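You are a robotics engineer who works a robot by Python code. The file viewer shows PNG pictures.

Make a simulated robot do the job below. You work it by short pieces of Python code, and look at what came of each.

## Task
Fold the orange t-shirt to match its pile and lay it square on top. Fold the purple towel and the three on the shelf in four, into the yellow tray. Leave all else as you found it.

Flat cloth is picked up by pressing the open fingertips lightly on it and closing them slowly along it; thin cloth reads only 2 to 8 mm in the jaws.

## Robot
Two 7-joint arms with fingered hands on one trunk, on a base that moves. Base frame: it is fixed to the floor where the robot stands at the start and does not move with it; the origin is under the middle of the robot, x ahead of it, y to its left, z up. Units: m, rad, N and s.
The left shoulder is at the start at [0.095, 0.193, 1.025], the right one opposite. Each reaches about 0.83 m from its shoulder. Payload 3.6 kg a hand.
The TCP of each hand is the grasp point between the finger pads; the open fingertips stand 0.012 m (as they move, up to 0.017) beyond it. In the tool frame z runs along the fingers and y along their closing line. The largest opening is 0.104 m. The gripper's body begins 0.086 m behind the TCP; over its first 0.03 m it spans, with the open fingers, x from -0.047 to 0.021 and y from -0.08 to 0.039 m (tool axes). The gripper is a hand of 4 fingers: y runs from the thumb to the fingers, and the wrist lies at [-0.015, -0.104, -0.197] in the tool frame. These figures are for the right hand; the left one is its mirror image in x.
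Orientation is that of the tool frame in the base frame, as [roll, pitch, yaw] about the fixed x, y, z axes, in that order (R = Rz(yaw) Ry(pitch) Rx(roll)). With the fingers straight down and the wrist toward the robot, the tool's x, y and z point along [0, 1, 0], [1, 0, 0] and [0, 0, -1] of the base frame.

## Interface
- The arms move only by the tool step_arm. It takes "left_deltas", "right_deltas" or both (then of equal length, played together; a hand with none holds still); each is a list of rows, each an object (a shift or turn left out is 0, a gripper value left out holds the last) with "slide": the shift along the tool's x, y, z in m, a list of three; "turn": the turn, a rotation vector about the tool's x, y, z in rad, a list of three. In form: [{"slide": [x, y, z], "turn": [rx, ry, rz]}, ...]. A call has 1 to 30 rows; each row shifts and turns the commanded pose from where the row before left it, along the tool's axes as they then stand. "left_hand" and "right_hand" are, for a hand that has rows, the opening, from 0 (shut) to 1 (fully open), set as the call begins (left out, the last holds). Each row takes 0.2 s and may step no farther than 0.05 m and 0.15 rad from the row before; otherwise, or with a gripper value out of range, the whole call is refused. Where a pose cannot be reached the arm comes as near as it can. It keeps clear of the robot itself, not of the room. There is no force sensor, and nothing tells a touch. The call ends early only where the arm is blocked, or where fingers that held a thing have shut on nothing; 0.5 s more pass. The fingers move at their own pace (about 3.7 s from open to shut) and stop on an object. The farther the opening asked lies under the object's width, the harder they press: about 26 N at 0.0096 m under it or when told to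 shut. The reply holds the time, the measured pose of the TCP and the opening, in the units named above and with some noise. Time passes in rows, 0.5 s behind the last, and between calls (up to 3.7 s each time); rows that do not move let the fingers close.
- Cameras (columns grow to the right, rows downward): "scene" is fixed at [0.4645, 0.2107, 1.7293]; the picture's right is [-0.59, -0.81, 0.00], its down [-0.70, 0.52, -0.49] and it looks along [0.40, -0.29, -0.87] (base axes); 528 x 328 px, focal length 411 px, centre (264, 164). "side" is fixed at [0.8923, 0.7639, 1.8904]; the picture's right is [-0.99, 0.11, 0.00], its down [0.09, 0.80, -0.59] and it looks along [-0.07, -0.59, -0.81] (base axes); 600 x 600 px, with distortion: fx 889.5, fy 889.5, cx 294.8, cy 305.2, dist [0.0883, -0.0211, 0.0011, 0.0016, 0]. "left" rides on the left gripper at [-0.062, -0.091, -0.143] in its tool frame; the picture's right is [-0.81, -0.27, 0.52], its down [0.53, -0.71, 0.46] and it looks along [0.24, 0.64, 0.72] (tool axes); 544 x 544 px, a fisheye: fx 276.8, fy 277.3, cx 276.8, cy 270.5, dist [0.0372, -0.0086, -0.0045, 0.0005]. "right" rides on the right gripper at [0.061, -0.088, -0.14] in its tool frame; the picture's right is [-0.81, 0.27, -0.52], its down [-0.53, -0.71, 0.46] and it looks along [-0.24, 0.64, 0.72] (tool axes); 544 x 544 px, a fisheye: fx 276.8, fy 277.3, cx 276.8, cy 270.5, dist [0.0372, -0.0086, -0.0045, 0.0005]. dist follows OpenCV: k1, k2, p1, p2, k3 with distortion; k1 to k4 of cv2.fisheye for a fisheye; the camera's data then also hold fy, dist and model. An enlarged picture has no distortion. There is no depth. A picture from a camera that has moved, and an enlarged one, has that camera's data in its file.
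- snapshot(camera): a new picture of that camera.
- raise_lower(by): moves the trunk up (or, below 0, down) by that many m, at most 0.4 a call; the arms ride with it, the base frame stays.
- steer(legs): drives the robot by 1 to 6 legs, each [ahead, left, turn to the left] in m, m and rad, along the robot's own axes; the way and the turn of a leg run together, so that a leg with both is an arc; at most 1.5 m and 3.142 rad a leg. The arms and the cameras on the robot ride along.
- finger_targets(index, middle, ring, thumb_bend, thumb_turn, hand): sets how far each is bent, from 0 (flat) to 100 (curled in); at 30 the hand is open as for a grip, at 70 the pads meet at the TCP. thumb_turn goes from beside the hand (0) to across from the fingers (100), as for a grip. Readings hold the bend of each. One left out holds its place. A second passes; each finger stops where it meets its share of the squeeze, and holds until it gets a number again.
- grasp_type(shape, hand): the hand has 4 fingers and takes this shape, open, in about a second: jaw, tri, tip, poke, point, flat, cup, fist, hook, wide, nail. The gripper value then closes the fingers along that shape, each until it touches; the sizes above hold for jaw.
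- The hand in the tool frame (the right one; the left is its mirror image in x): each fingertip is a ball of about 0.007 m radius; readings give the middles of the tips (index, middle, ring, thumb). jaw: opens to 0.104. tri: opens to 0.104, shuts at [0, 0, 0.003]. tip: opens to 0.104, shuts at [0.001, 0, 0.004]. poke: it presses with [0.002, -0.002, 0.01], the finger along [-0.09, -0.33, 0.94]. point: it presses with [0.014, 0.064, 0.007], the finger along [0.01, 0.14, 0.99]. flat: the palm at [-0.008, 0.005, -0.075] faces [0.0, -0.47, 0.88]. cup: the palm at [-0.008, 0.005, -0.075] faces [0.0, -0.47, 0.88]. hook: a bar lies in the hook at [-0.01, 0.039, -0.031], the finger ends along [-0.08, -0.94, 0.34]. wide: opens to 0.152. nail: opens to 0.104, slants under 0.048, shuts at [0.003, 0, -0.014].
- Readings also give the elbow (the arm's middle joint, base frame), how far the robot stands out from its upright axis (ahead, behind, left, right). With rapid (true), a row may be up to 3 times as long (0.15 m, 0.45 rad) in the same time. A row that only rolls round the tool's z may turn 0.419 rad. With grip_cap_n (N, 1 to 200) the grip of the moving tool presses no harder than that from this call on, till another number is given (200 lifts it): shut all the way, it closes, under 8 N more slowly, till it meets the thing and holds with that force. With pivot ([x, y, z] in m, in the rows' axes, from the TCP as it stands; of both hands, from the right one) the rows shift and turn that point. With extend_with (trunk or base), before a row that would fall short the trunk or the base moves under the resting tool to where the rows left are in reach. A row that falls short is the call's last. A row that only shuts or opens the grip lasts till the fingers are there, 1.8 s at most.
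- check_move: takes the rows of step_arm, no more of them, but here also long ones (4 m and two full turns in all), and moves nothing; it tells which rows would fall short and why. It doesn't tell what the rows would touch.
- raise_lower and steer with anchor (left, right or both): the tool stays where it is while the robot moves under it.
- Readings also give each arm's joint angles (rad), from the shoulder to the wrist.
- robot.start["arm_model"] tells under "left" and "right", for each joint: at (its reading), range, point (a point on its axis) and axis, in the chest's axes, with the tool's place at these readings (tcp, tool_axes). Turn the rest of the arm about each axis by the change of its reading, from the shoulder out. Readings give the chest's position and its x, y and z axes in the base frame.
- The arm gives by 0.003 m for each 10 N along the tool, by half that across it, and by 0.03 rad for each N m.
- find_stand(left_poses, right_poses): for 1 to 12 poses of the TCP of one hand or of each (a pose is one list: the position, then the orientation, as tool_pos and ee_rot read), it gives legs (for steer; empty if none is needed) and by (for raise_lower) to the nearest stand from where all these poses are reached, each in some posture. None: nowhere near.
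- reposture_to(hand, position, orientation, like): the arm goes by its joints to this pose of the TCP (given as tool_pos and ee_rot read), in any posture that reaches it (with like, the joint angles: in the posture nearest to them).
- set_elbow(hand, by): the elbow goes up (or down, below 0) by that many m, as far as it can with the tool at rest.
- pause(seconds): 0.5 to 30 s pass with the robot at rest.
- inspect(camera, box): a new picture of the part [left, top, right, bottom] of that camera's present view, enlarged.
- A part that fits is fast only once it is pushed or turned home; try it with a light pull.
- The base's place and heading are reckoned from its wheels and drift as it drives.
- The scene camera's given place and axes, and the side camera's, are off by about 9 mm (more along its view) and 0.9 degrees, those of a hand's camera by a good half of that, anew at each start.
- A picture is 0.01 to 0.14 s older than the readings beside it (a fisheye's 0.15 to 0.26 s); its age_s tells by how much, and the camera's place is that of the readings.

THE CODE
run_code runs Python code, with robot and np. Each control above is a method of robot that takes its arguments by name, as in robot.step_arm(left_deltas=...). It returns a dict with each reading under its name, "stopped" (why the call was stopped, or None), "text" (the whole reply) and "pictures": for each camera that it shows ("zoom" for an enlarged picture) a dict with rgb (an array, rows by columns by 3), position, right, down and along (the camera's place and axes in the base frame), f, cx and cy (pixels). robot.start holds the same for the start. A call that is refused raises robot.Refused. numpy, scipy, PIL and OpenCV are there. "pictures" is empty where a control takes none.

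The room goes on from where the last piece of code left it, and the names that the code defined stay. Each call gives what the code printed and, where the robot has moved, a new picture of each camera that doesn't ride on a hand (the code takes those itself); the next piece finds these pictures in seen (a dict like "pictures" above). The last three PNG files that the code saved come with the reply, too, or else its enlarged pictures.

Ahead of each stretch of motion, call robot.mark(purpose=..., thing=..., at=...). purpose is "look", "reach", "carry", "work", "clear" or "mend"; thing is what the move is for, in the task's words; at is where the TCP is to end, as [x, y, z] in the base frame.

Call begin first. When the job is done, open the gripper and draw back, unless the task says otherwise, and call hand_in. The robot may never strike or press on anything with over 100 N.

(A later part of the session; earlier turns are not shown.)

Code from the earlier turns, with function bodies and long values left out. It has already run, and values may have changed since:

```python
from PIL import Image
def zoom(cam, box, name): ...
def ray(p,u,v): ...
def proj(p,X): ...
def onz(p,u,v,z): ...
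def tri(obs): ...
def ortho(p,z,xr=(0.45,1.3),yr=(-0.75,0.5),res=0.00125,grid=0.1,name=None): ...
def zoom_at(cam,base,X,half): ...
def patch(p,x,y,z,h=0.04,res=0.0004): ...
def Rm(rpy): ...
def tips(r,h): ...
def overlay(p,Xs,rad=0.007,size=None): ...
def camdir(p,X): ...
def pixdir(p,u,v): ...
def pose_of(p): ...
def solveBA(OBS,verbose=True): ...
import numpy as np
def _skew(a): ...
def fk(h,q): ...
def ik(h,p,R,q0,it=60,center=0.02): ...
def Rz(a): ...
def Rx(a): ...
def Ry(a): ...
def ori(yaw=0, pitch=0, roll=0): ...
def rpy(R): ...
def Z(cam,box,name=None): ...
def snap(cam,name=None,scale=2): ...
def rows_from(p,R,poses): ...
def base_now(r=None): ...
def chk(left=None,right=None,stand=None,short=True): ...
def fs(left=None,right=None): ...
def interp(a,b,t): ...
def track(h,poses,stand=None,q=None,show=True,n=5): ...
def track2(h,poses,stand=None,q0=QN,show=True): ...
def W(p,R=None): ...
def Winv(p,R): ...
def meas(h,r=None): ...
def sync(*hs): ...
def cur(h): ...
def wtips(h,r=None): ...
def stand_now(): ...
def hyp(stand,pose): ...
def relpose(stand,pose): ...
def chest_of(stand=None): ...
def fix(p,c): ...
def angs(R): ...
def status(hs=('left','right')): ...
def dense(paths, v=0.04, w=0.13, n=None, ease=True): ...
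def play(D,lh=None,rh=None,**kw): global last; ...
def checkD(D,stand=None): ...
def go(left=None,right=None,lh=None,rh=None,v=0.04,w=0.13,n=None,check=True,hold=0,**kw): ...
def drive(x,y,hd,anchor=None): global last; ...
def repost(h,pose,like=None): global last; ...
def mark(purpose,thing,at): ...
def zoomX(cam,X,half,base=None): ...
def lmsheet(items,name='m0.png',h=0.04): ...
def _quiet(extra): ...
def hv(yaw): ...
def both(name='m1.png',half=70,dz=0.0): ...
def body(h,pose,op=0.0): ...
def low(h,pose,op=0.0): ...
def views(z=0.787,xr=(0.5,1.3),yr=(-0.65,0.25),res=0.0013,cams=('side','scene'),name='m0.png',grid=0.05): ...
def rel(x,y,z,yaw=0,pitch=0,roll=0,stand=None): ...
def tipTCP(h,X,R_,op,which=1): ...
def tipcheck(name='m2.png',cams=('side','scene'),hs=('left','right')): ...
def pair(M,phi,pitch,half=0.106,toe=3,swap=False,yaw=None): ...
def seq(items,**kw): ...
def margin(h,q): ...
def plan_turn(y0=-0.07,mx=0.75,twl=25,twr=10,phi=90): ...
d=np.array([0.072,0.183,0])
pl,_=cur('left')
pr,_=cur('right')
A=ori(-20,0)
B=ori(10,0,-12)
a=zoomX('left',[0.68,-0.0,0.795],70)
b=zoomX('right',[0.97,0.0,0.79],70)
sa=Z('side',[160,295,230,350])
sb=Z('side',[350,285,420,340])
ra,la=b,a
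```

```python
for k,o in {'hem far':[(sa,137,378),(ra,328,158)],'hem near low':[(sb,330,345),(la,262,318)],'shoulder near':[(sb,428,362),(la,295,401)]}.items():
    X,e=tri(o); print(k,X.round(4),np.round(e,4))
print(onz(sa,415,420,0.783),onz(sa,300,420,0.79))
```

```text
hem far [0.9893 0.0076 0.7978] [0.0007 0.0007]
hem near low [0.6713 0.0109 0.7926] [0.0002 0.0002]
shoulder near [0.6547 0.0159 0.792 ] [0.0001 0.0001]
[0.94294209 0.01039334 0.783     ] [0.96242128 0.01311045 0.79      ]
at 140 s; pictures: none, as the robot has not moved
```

```python
A=ori(-10,1); B=ori(5,0,-12)
nl=np.array([0.684,-0.005,0.8035]); fr=np.array([0.980,-0.005,0.801])
mark('mend','orange t-shirt, open the hem half',nl)
go(left=[(nl,A)],right=[(fr,B)],v=0.01); status()
go(left=[(nl+[0.014,-0.002,0],A)],right=[(fr+[-0.013,-0.001,0],B)],lh=0,rh=0,n=6,hold=2,check=False); status(); both('m1.png',60)
go(left=[(nl+[0.014,-0.012,0.035],A)],right=[(fr+[-0.013,-0.011,0.035],B)],v=0.012); status()
sa=Z('side',[140,260,250,360]); sb=Z('side',[320,250,430,350]); Image.fromarray(np.hstack([sa['rgb'],sb['rgb']])).save('m0.png'); both('m2.png',90);
```

```text
t 141.4 stopped None stand [ 0.325 -0.195 25.497] trunk [-0.352, 0.184]
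  left [ 0.6844 -0.0049  0.8044] [-9.9  0.8 -0.1] err [0.4 0.1 0.9] open 0.0326 bend [57.0, 57.0, 57.0, 57.0, 100.0] tipz [0.7937 0.794  0.798  0.7945] q [ 2.15  0.64 -2.08  2.33  0.52 -1.01  1.46] elb [0.48 0.28 1.11]
  right [ 0.9805 -0.0047  0.801 ] [  5.1  -0.2 -11.9] err [0.5 0.3 0. ] open 0.0329 bend [57.0, 57.0, 57.0, 57.0, 100.0] tipz [0.7886 0.7919 0.7991 0.7913] q [ 1.6   0.18 -1.02  1.12  0.26 -1.54  0.99] elb [ 0.74 -0.25  0.98]
t 143.5 stopped None stand [ 0.325 -0.195 25.497] trunk [-0.352, 0.184]
  left [ 0.6979 -0.0066  0.8044] [-10.    0.8   0. ] err [-0.1  0.4  0.9] open 0.0 bend [69.0, 72.0, 72.0, 70.0, 100.0] tipz [0.7932 0.794  0.7977 0.7934] q [ 2.15  0.62 -2.06  2.28  0.56 -0.99  1.44] elb [0.49 0.27 1.11]
  right [ 0.9676 -0.0058  0.8009] [  5.1  -0.1 -11.8] err [ 0.6  0.2 -0.1] open 0.0 bend [71.0, 71.0, 72.0, 70.0, 100.0] tipz [0.7891 0.7915 0.7988 0.7898] q [ 1.58  0.2  -1.02  1.19  0.26 -1.59  1.01] elb [ 0.74 -0.25  0.97]
t 145.7 stopped None stand [ 0.325 -0.195 25.497] trunk [-0.352, 0.184]
  left [ 0.6983 -0.0162  0.8384] [-10.    0.8   0. ] err [ 0.3  0.8 -0.1] open 0.0 bend [68.0, 74.0, 72.0, 71.0, 100.0] tipz [0.8263 0.8322 0.8317 0.8282] q [ 2.23  0.6  -2.02  2.33  0.66 -1.03  1.44] elb [0.5  0.27 1.14]
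  right [ 0.9669 -0.0163  0.836 ] [  5.1  -0.1 -11.9] err [-0.1 -0.3 -0. ] open 0.0 bend [73.0, 70.0, 72.0, 70.0, 100.0] tipz [0.8276 0.8266 0.834  0.8273] q [ 1.62  0.25 -1.01  1.29  0.3  -1.67  1.  ] elb [ 0.75 -0.26  0.98]
at 146 s; pictures: scene, side, m1.png, m0.png, m2.png
```

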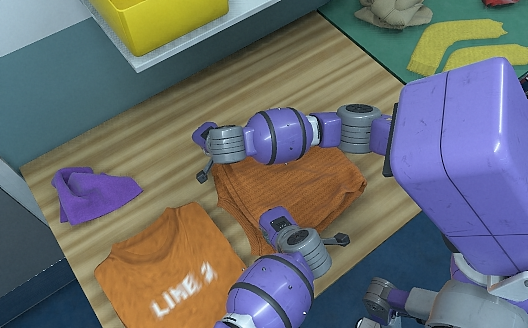

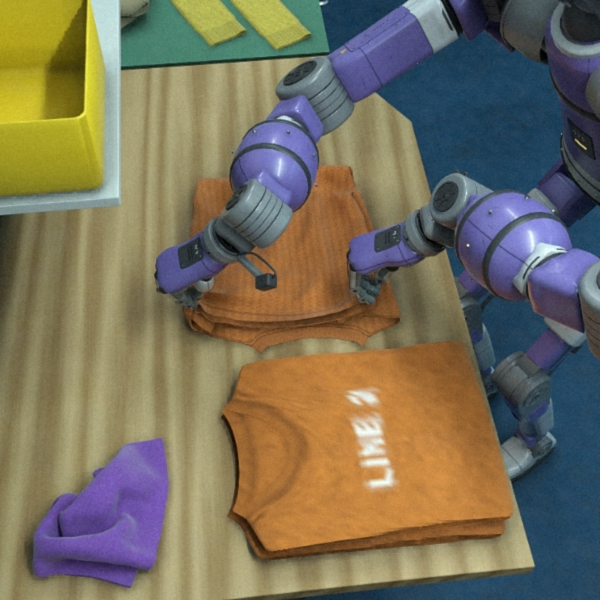

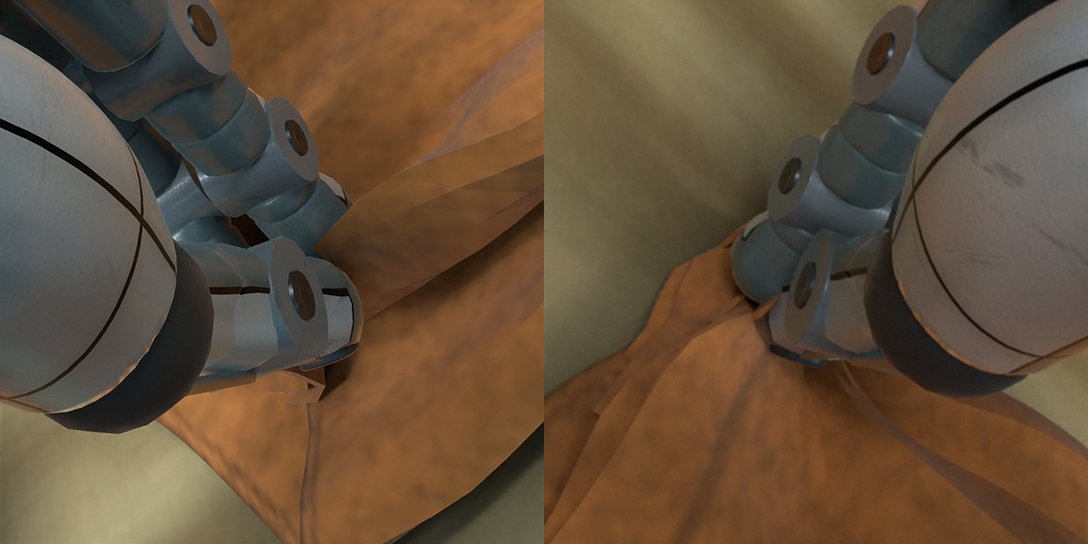

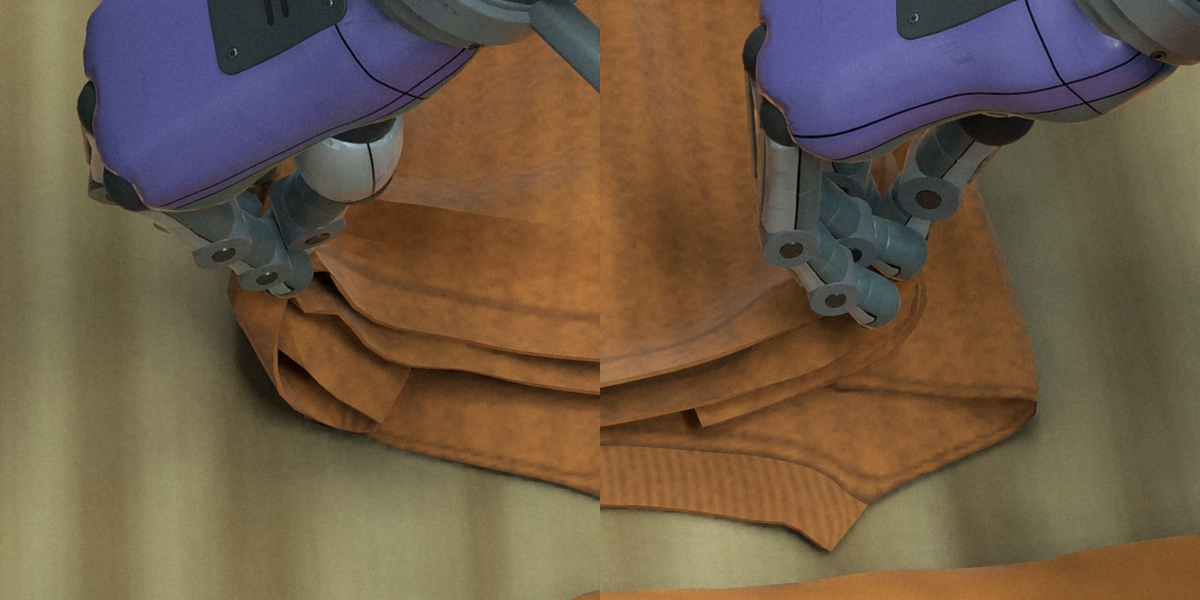

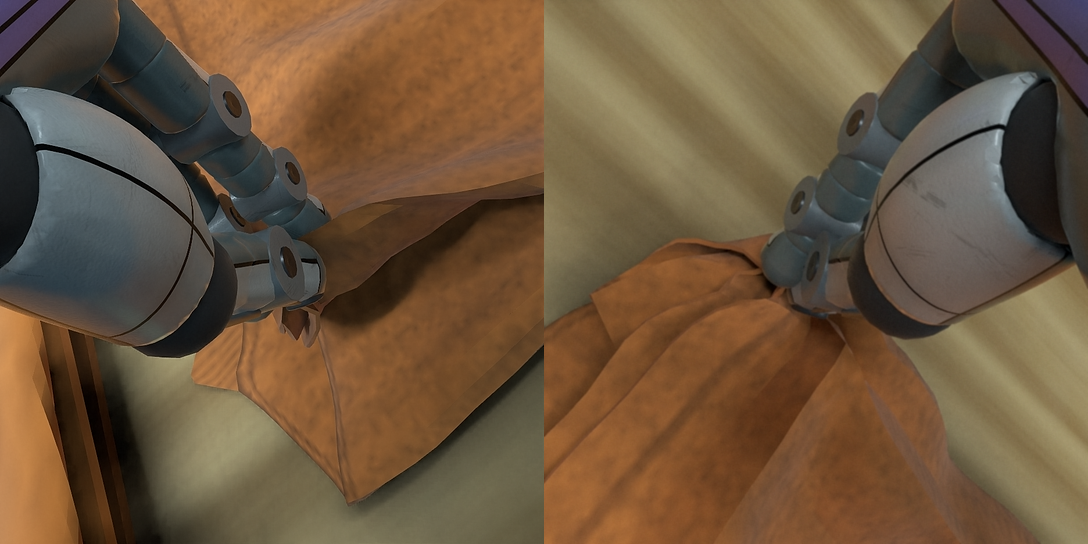

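```python
go(left=[((0.70,-0.09,0.92),ori(-12,3,5)),((0.70,-0.19,0.975),ori(-15,5,10))],right=[((0.965,-0.09,0.92),ori(8,5,-2)),((0.962,-0.19,0.975),ori(12,8,8))],v=0.028); status()
views(z=0.79,xr=(0.58,1.06),yr=(-0.40,0.15),res=0.0009); Z('side',[130,130,430,370],'m1.png');
```

```text
t 148.3 stopped None stand [ 0.325 -0.195 25.497] trunk [-0.352, 0.184]
  left [ 0.7    -0.1901  0.9751] [-15.    5.1   9.8] err [ 0.  -0.1  0.1] open 0.0 bend [68.0, 74.0, 72.0, 71.0, 100.0] tipz [0.9623 0.9701 0.973  0.9644] q [ 2.53 -0.03 -1.65  2.19  1.1  -1.4   1.59] elb [0.59 0.1  1.24]
  right [ 0.9622 -0.19    0.9748] [11.8  7.8  7.9] err [ 0.2  0.  -0.2] open 0.0 bend [73.0, 68.0, 72.0, 70.0, 100.0] tipz [0.9675 0.9619 0.9633 0.9646] q [ 1.4   0.93 -0.52  2.    0.77 -1.54  0.9 ] elb [ 0.73 -0.48  1.01]
at 149 s; pictures: scene, side, m0.png, m1.png
```

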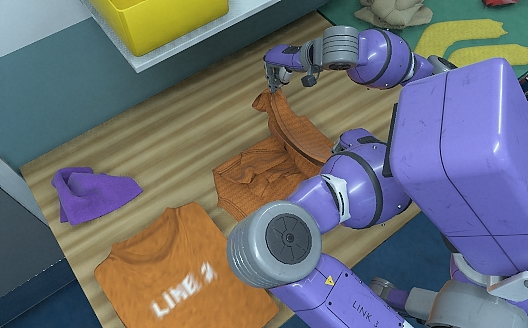

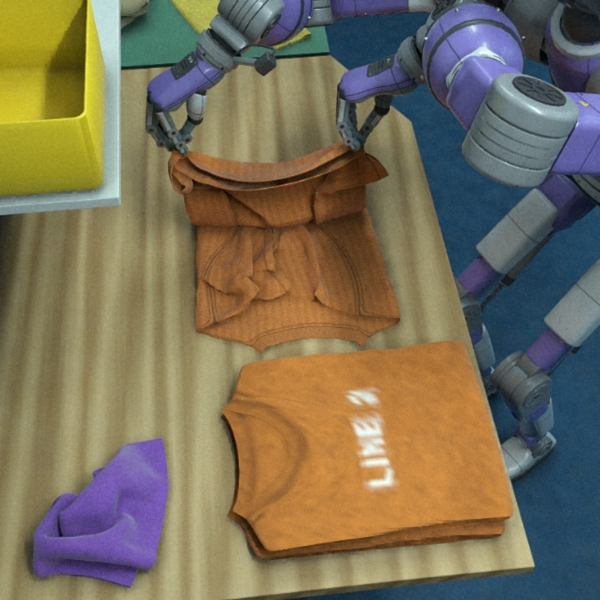

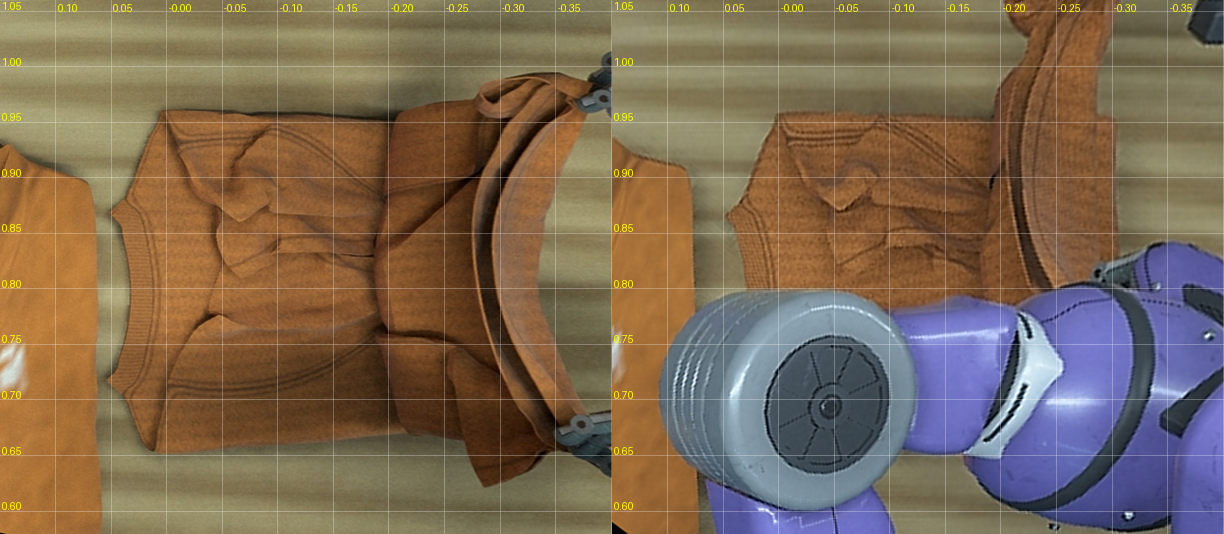

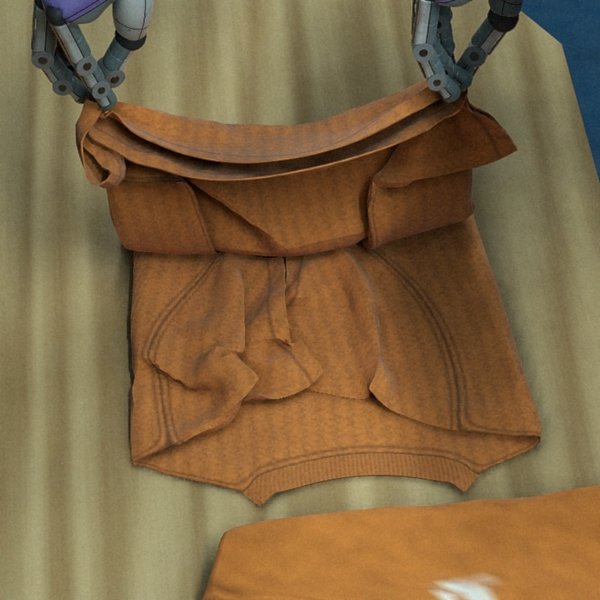

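```python
drive(0.30,-0.36,25,anchor='both'); status()
drive(0.30,-0.63,25); status()
pl,_=cur('left'); pr,_=cur('right')
Lq=[((0.705,-0.53,0.905),ori(-12,5,25)),((0.708,-0.582,0.828),ori(-10,5,38))]; Rq=[((0.965,-0.53,0.905),ori(10,6,22)),((0.968,-0.582,0.828),ori(8,5,36))]
print(low('left',Lq[-1]),low('right',Rq[-1]),chk(Lq,Rq))
views(z=0.79,xr=(0.58,1.06),yr=(-0.68,0.12),res=0.0012)
```

```text
t 152.9 stopped None stand [ 0.298 -0.359 24.752] trunk [-0.353, 0.184]
  left [ 0.7    -0.1874  0.9747] [-15.    5.1   9.9] err [0. 0. 0.] open 0.0 bend [68.0, 74.0, 72.0, 71.0, 100.0] tipz [0.9619 0.9697 0.9727 0.964 ] q [ 2.5   0.56 -1.78  2.34  1.03 -1.17  1.22] elb [0.47 0.09 1.22]
  right [ 0.9622 -0.188   0.9745] [11.7  8.1  8.1] err [0. 0. 0.] open 0.0 bend [73.0, 68.0, 72.0, 70.0, 100.0] tipz [0.9672 0.9616 0.9629 0.9643] q [ 1.66  0.44 -0.76  1.6   0.49 -1.57  0.93] elb [ 0.75 -0.49  1.01]
t 155.8 stopped None stand [ 0.303 -0.624 25.497] trunk [-0.353, 0.184]
  left [ 0.699  -0.4472  0.9747] [-14.4   5.1   9.9] err [0. 0. 0.] open 0.0 bend [68.0, 74.0, 72.0, 71.0, 100.0] tipz [0.9619 0.9697 0.9727 0.964 ] q [ 2.5   0.56 -1.78  2.34  1.03 -1.17  1.22] elb [ 0.47 -0.17  1.22]
  right [ 0.9612 -0.4452  0.9742] [12.3  8.   8.1] err [0. 0. 0.] open 0.0 bend [73.0, 68.0, 72.0, 70.0, 100.0] tipz [0.9669 0.9612 0.9626 0.964 ] q [ 1.66  0.44 -0.76  1.6   0.49 -1.57  0.93] elb [ 0.75 -0.75  1.01]
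{'cam': 0.872, 'wrist': 0.933, 'thumbbase': 0.863, 'thumb': 0.818, 'index': 0.815, 'ring': 0.839, 'knuckle': 0.866, 'knuckle2': 0.895} {'cam': 0.948, 'wrist': 0.919, 'thumbbase': 0.865, 'thumb': 0.818, 'index': 0.822, 'ring': 0.805, 'knuckle': 0.882, 'knuckle2': 0.855} every row is in reach
at 156 s; pictures: scene, side, m0.png
```

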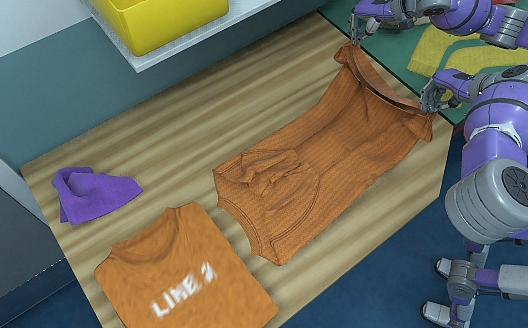

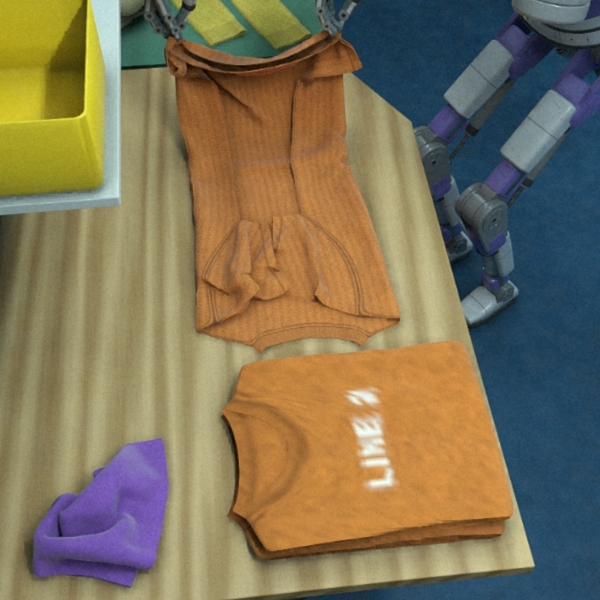

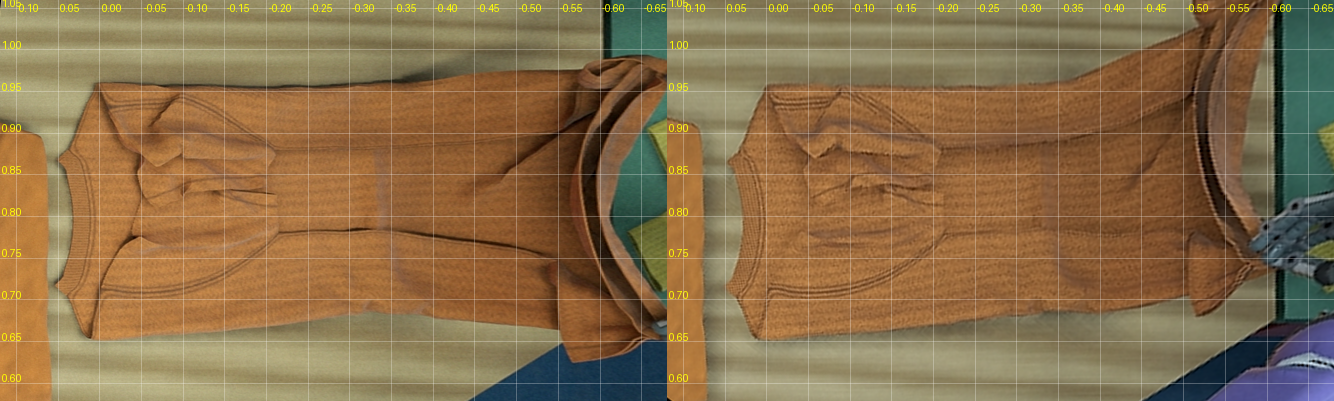

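```python
Lq=[((0.705,-0.52,0.91),ori(-12,5,28)),((0.712,-0.572,0.835),ori(-10,5,48))]; Rq=[((0.965,-0.52,0.91),ori(10,6,25)),((0.972,-0.572,0.838),ori(8,5,45))]
ok=go(left=Lq,right=Rq,v=0.025); status()
if ok:
    go(left=[(np.array(Lq[-1][0])+[0,-0.004,0],Lq[-1][1])],right=[(np.array(Rq[-1][0])+[0,-0.004,0],Rq[-1][1])],lh=0.3,rh=0.3,n=5,check=False)
    go(left=[((0.71,-0.565,0.87),ori(-10,5,30)),((0.72,-0.50,0.87),ori(-10,2,5))],right=[((0.97,-0.565,0.87),ori(12,5,28)),((0.95,-0.49,0.87),ori(20,2,5))],v=0.03); status()
views(z=0.79,xr=(0.58,1.06),yr=(-0.68,0.12),res=0.0012)
a=snap('left'); b=snap('right'); Image.fromarray(np.hstack([a['rgb'],b['rgb']])).save('m1.png'); Z('side',[160,30,380,170],'m2.png');
```

```text
t 158.6 stopped None stand [ 0.303 -0.625 25.497] trunk [-0.353, 0.184]
  left [ 0.7117 -0.5729  0.8349] [-10.   5.  48.] err [-0.3 -0.9 -0.1] open 0.0 bend [67.0, 74.0, 72.0, 71.0, 100.0] tipz [0.8195 0.8354 0.8484 0.8245] q [ 2.06 -0.4  -2.04  1.79  0.68 -1.95  1.37] elb [ 0.6  -0.43  1.09]
  right [ 0.9725 -0.5723  0.8384] [ 8.   5.1 45.1] err [ 0.5 -0.3  0.4] open 0.0 bend [73.0, 68.0, 72.0, 70.0, 100.0] tipz [0.8343 0.8168 0.8116 0.8263] q [ 0.95  0.8  -0.34  1.62  1.04 -0.73  0.76] elb [ 0.65 -0.91  0.92]
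t 162.6 stopped None stand [ 0.303 -0.625 25.497] trunk [-0.353, 0.184]
  left [ 0.7203 -0.501   0.8708] [-10.1   2.2   4.9] err [ 0.3 -1.   0.8] open 0.0311 bend [58.0, 58.0, 58.0, 58.0, 100.0] tipz [0.8604 0.862  0.867  0.8603] q [ 1.76  0.37 -1.44  2.17  0.65 -1.52  1.07] elb [ 0.51 -0.22  1.02]
  right [ 0.9502 -0.4912  0.8705] [20.1  2.4  4.8] err [ 0.2 -1.2  0.5] open 0.031 bend [58.0, 58.0, 58.0, 58.0, 100.0] tipz [0.8608 0.8597 0.8615 0.8599] q [ 1.45  0.56 -0.76  1.64  0.57 -1.41  0.79] elb [ 0.73 -0.8   0.97]
at 163 s; pictures: scene, side, m0.png, m1.png, m2.png
```

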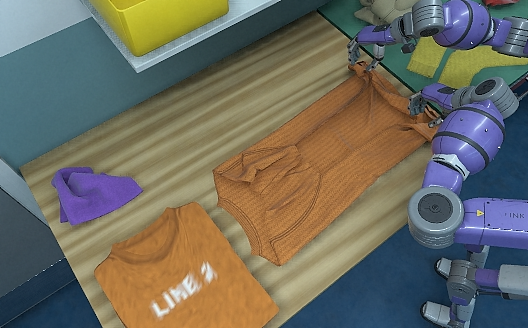

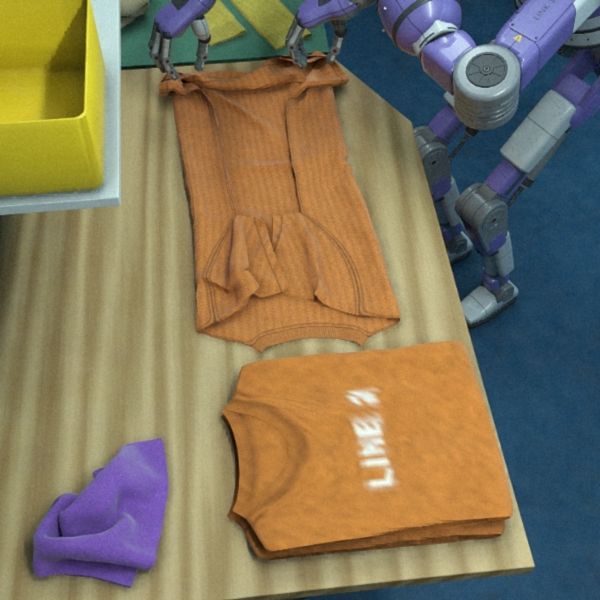

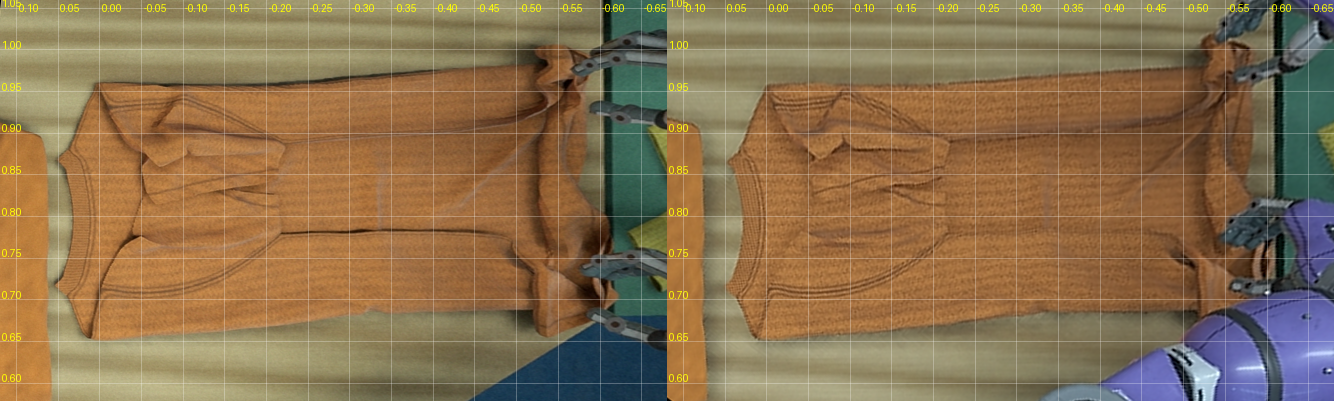

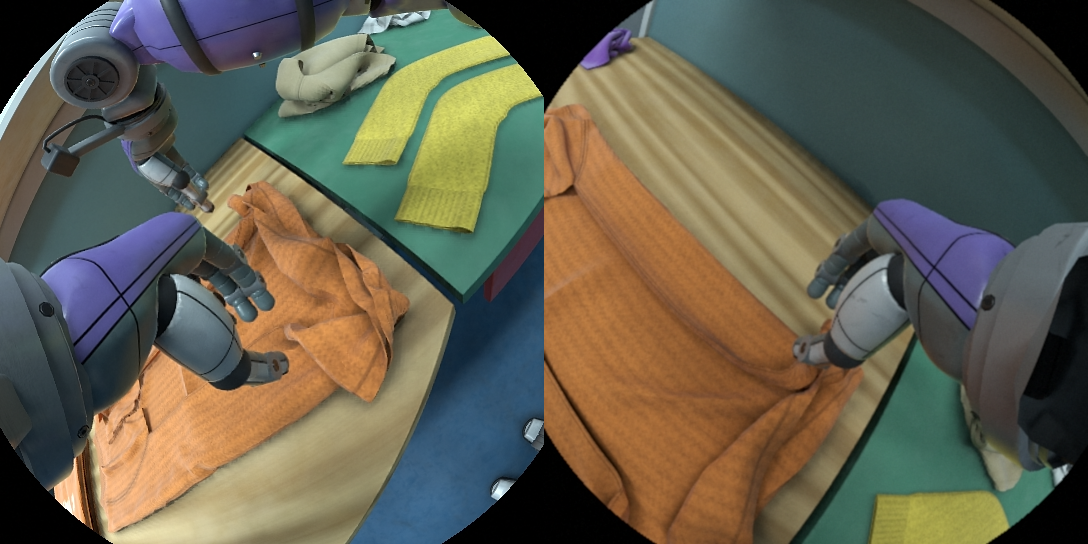

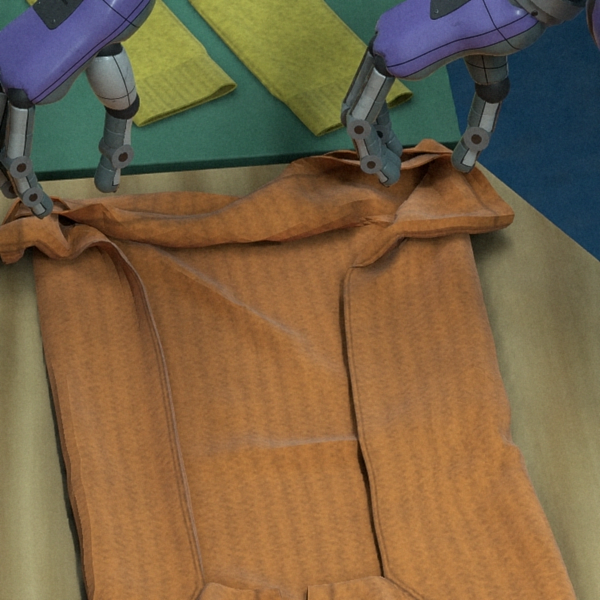

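```python
a=Z('left',[260,230,430,410]); b=Z('left',[200,160,370,330]); Image.fromarray(np.hstack([a['rgb'],b['rgb']])).save('m0.png')
c=Z('side',[265,45,360,115]); d=Z('side',[150,55,245,125]); Image.fromarray(np.hstack([d['rgb'],c['rgb']])).save('m1.png')
e=Z('right',[170,310,340,500]); f=Z('scene',[335,50,445,150]); Image.fromarray(np.hstack([e['rgb'],np.array(Image.fromarray(f['rgb']).resize((876,544)))])).save('m2.png')
```

```text
at 163 s; pictures: m0.png, m1.png, m2.png
```

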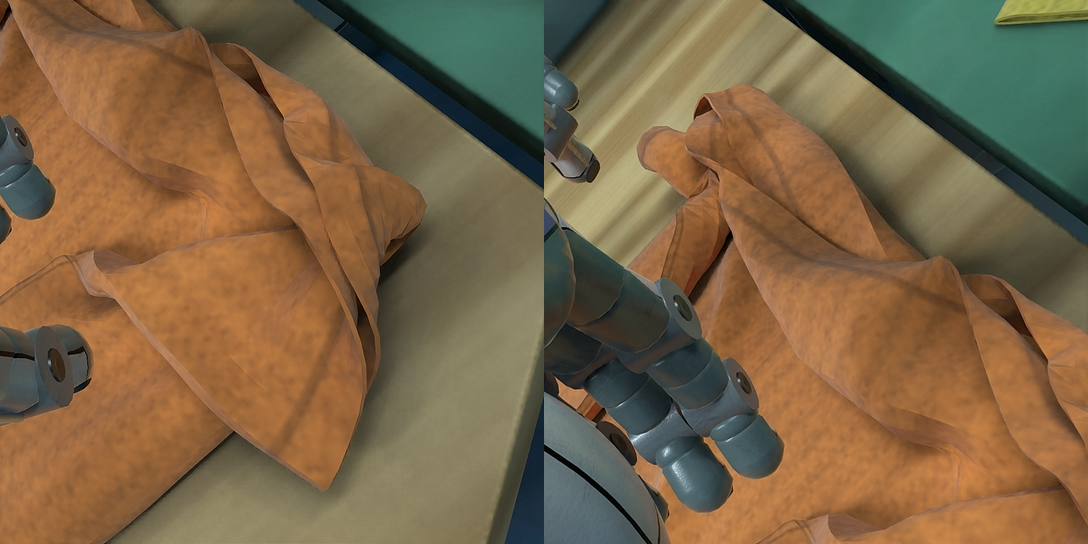

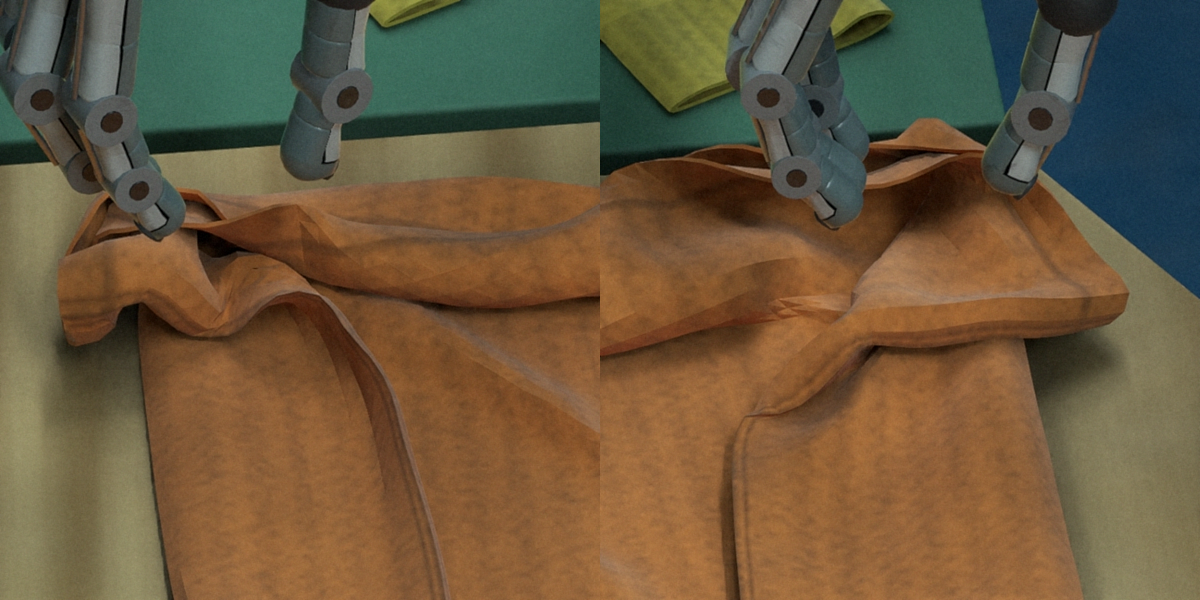

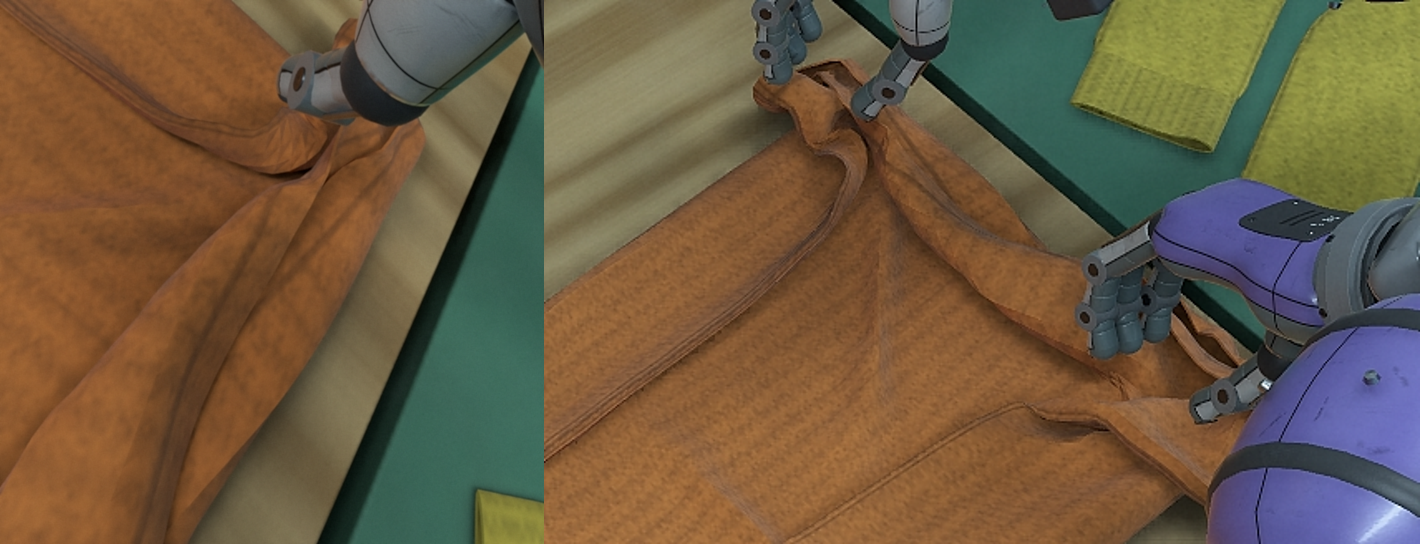

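```python
for k,o in {'near ear tip':[(a,328,490),(c,528,298)],'near hinge in':[(a,80,254),(c,148,417)],'near fold corner':[(a,426,205),(c,335,120)],'far ear':[(d,66,340),(f,131,62)],'far ear b':[(d,62,262),(b,108,128)],'far hem corner':[(d,100,195),(b,160,93)]}.items():
    X,e_=tri(o); print(k,X.round(4),np.round(e_,4))
g=Z('scene',[340,55,385,90],'m0.png'); h_=Z('side',[152,65,205,110],'m1.png'); i_=Z('left',[220,172,280,232],'m2.png')
```

```text
near ear tip [ 0.6577 -0.5172  0.803 ] [0.0008 0.0008]
near hinge in [ 0.772  -0.4865  0.7946] [0.001 0.001]
near fold corner [ 0.7007 -0.5886  0.8098] [0.0069 0.0069]
far ear [ 1.004  -0.5219  0.7902] [0.0003 0.0003]
far ear b [ 1.002  -0.5228  0.8183] [0. 0.]
far hem corner [ 0.9909 -0.554   0.8159] [0.0001 0.0001]
at 163 s; pictures: m0.png, m1.png, m2.png
```

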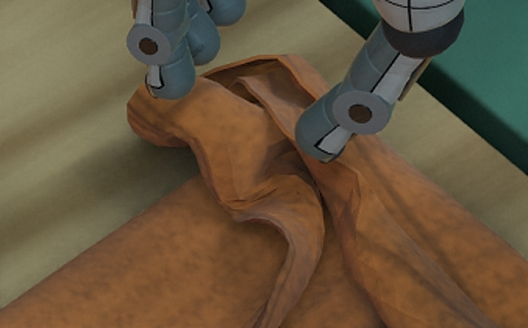

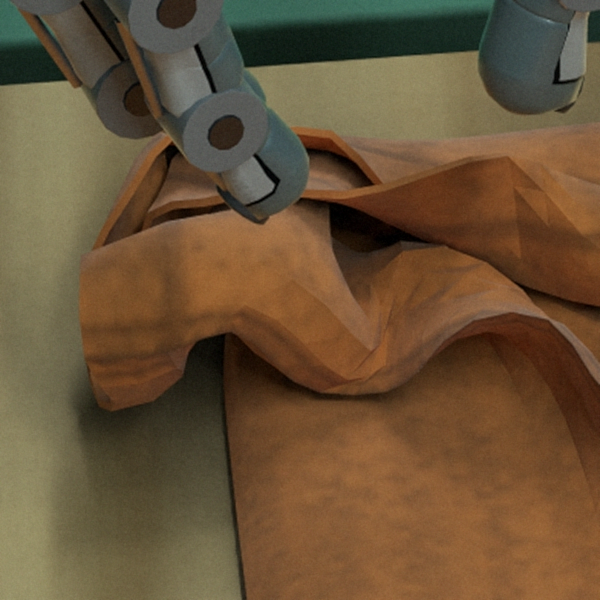

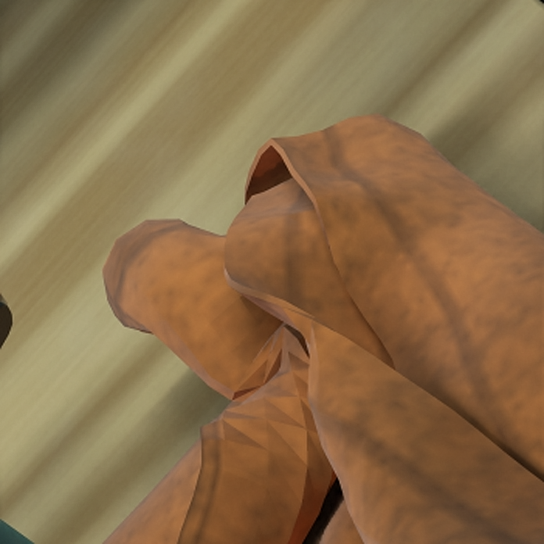

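```python
A=ori(-25,42); P=np.array([0.673,-0.524,0.807]); fw=np.array([*hv(-25),0])
mark('mend','orange t-shirt, near hem flap',P)
ok=go(left=[((0.66,-0.51,0.86),ori(-20,20)),(P-0.035*fw+[0,0,0.012],ori(-25,38)),(P-0.025*fw,A),(P,A)],lh=0.22,v=[0.035,0.03,0.015,0.012]); status(['left'])
a=zoomX('left',P,60); c=Z('side',[300,45,395,115]); Image.fromarray(np.hstack([np.array(Image.fromarray(a['rgb']).resize((600,600))),c['rgb']])).save('m0.png')
```

```text
t 165.0 stopped None stand [ 0.303 -0.625 25.497] trunk [-0.353, 0.184]
  left [ 0.673  -0.5247  0.8067] [-24.9  41.9  -0.1] err [ 0.  -0.7 -0.3] open 0.0225 bend [61.0, 62.0, 61.0, 61.0, 100.0] tipz [0.8089 0.8083 0.8127 0.7845] q [ 1.14  0.75 -1.51  2.26 -0.65 -0.64  1.35] elb [ 0.33 -0.18  0.91]
at 165 s; pictures: scene, side, m0.png
```

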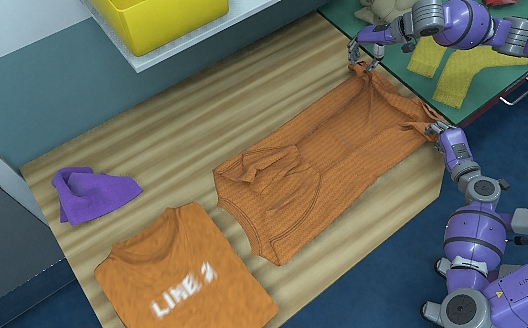

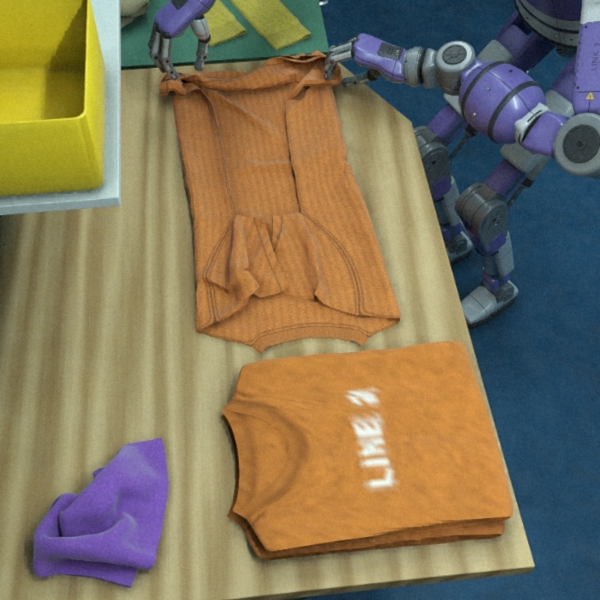

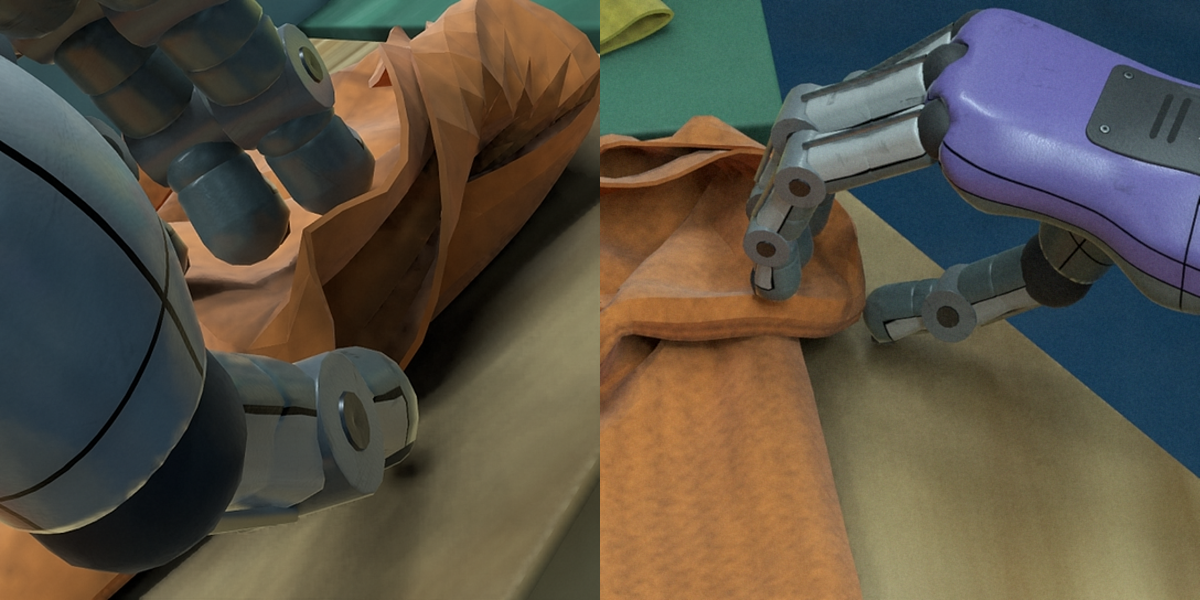

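```python
go(left=[(P+0.006*fw+[0,0,-0.003],A)],lh=0,n=4,hold=2,check=False); status(['left'])
ok=go(left=[((0.69,-0.535,0.835),ori(-27,32)),((0.735,-0.565,0.858),ori(-30,12)),((0.775,-0.595,0.835),ori(-30,-5)),((0.789,-0.606,0.812),ori(-30,-12))],v=0.018); status(['left'])
a=zoomX('left',meas('left')[0],110); c=Z('side',[230,30,370,130]); Image.fromarray(np.hstack([np.array(Image.fromarray(a['rgb']).resize((600,600))),c['rgb']])).save('m0.png')
```

```text
t 166.7 stopped None stand [ 0.303 -0.625 25.497] trunk [-0.353, 0.184]
  left [ 0.6779 -0.5277  0.8038] [-24.9  41.9  -0.1] err [-0.5 -1.2 -0.2] open 0.0 bend [70.0, 70.0, 72.0, 70.0, 100.0] tipz [0.7955 0.794  0.7967 0.787 ] q [ 1.14  0.73 -1.51  2.24 -0.64 -0.64  1.34] elb [ 0.34 -0.18  0.91]
t 169.5 stopped None stand [ 0.303 -0.625 25.497] trunk [-0.353, 0.184]
  left [ 0.7887 -0.6076  0.8121] [-30.  -12.1  -0.2] err [-0.3 -1.6  0.1] open 0.0 bend [71.0, 70.0, 72.0, 70.0, 100.0] tipz [0.8023 0.7994 0.8046 0.8037] q [ 1.93 -0.05 -1.65  1.46  1.14 -1.12  0.63] elb [ 0.58 -0.32  1.06]
at 170 s; pictures: scene, side, m0.png
```

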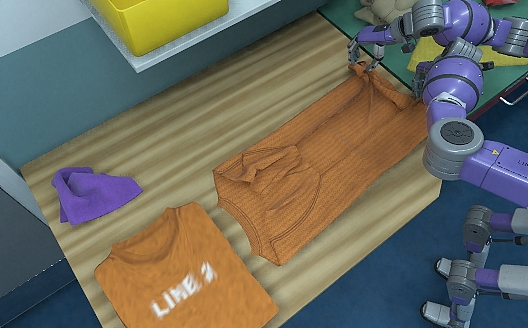

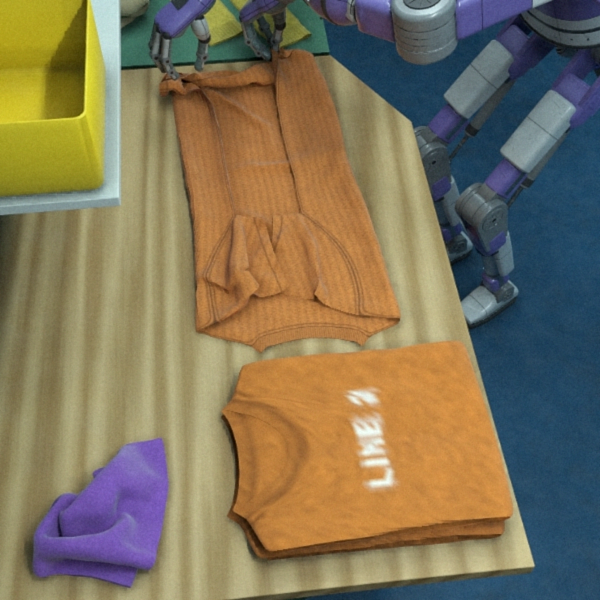

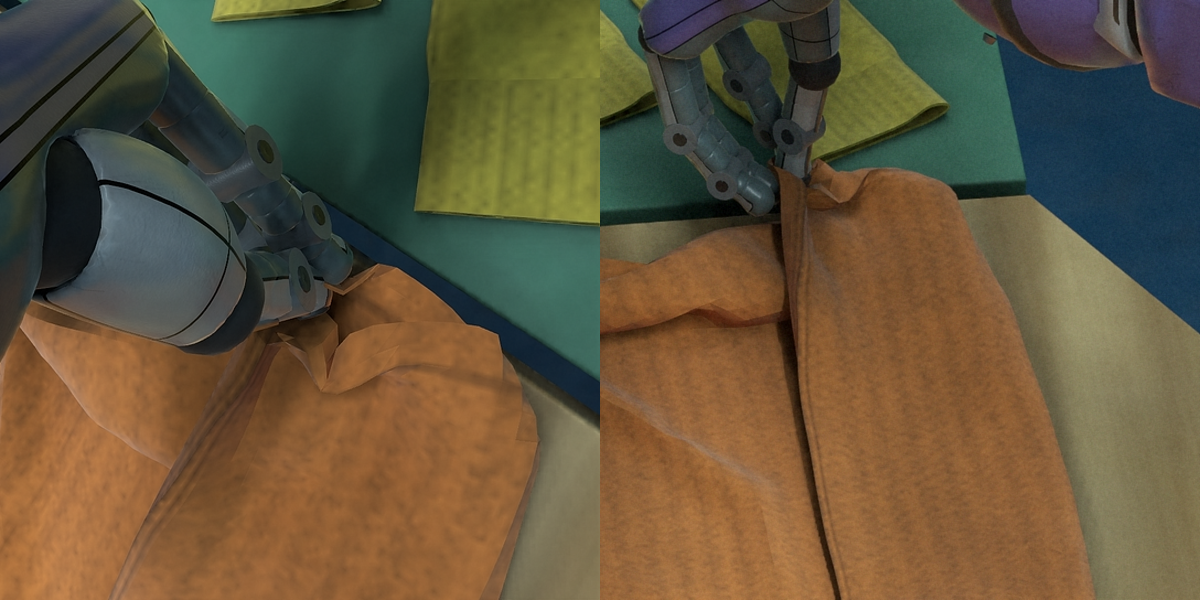

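```python
A=ori(-30,-12)
go(left=[((0.796,-0.614,0.811),A)],lh=0.2,n=4,check=False)
B=ori(15,-10); Q=np.array([1.0,-0.524,0.806])
mark('mend','orange t-shirt, far hem flap',Q)
ok=go(left=[((0.80,-0.618,0.845),ori(-30,-8)),((0.74,-0.52,0.87),ori(-25,0)),((0.70,-0.44,0.87),ori(-20,0))],right=[((0.97,-0.505,0.87),ori(18,0)),(Q+[0,0,0.05],B),(Q+[0,0,0.03],B)],rh=0.36,v=0.035); status()
a=zoomX('right',Q,80); c=Z('side',[140,30,360,130]); Image.fromarray(np.hstack([np.array(Image.fromarray(a['rgb']).resize((600,600))),c['rgb']])).save('m0.png'); Z('scene',[335,40,445,150],'m1.png'); print(wtips('right'))
```

```text
NOTE ['left hand out of reach, approached as far as the arm can: row 2 (row 2: the arm would meet the other arm; short by 0.003 m and 0.0 rad)']
t 172.6 stopped None stand [ 0.303 -0.625 25.497] trunk [-0.353, 0.184]
  left [ 0.6943 -0.4346  0.8713] [-20.2   0.5   0. ] err [-5.7  5.4  1.3] open 0.0211 bend [62.0, 62.0, 62.0, 62.0, 100.0] tipz [0.8601 0.8604 0.8646 0.8609] q [ 1.92  0.71 -1.55  2.24  0.92 -1.11  0.84] elb [ 0.44 -0.14  1.07]
  right [ 1.     -0.524   0.8361] [15.3 -9.7  0.2] err [0.  0.  0.1] open 0.0358 bend [56.0, 56.0, 56.0, 56.0, 100.0] tipz [0.8214 0.8202 0.8247 0.831 ] q [ 1.58  0.47 -0.77  1.2   0.64 -1.44  0.6 ] elb [ 0.74 -0.76  0.99]
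[[ 1.02153386 -0.51198877  0.82836674]
 [ 1.02692476 -0.52865405  0.82715981]
 [ 1.0315851  -0.54429262  0.83171241]
 [ 0.97322082 -0.53099697  0.83799941]]
at 173 s; pictures: scene, side, m0.png, m1.png
```

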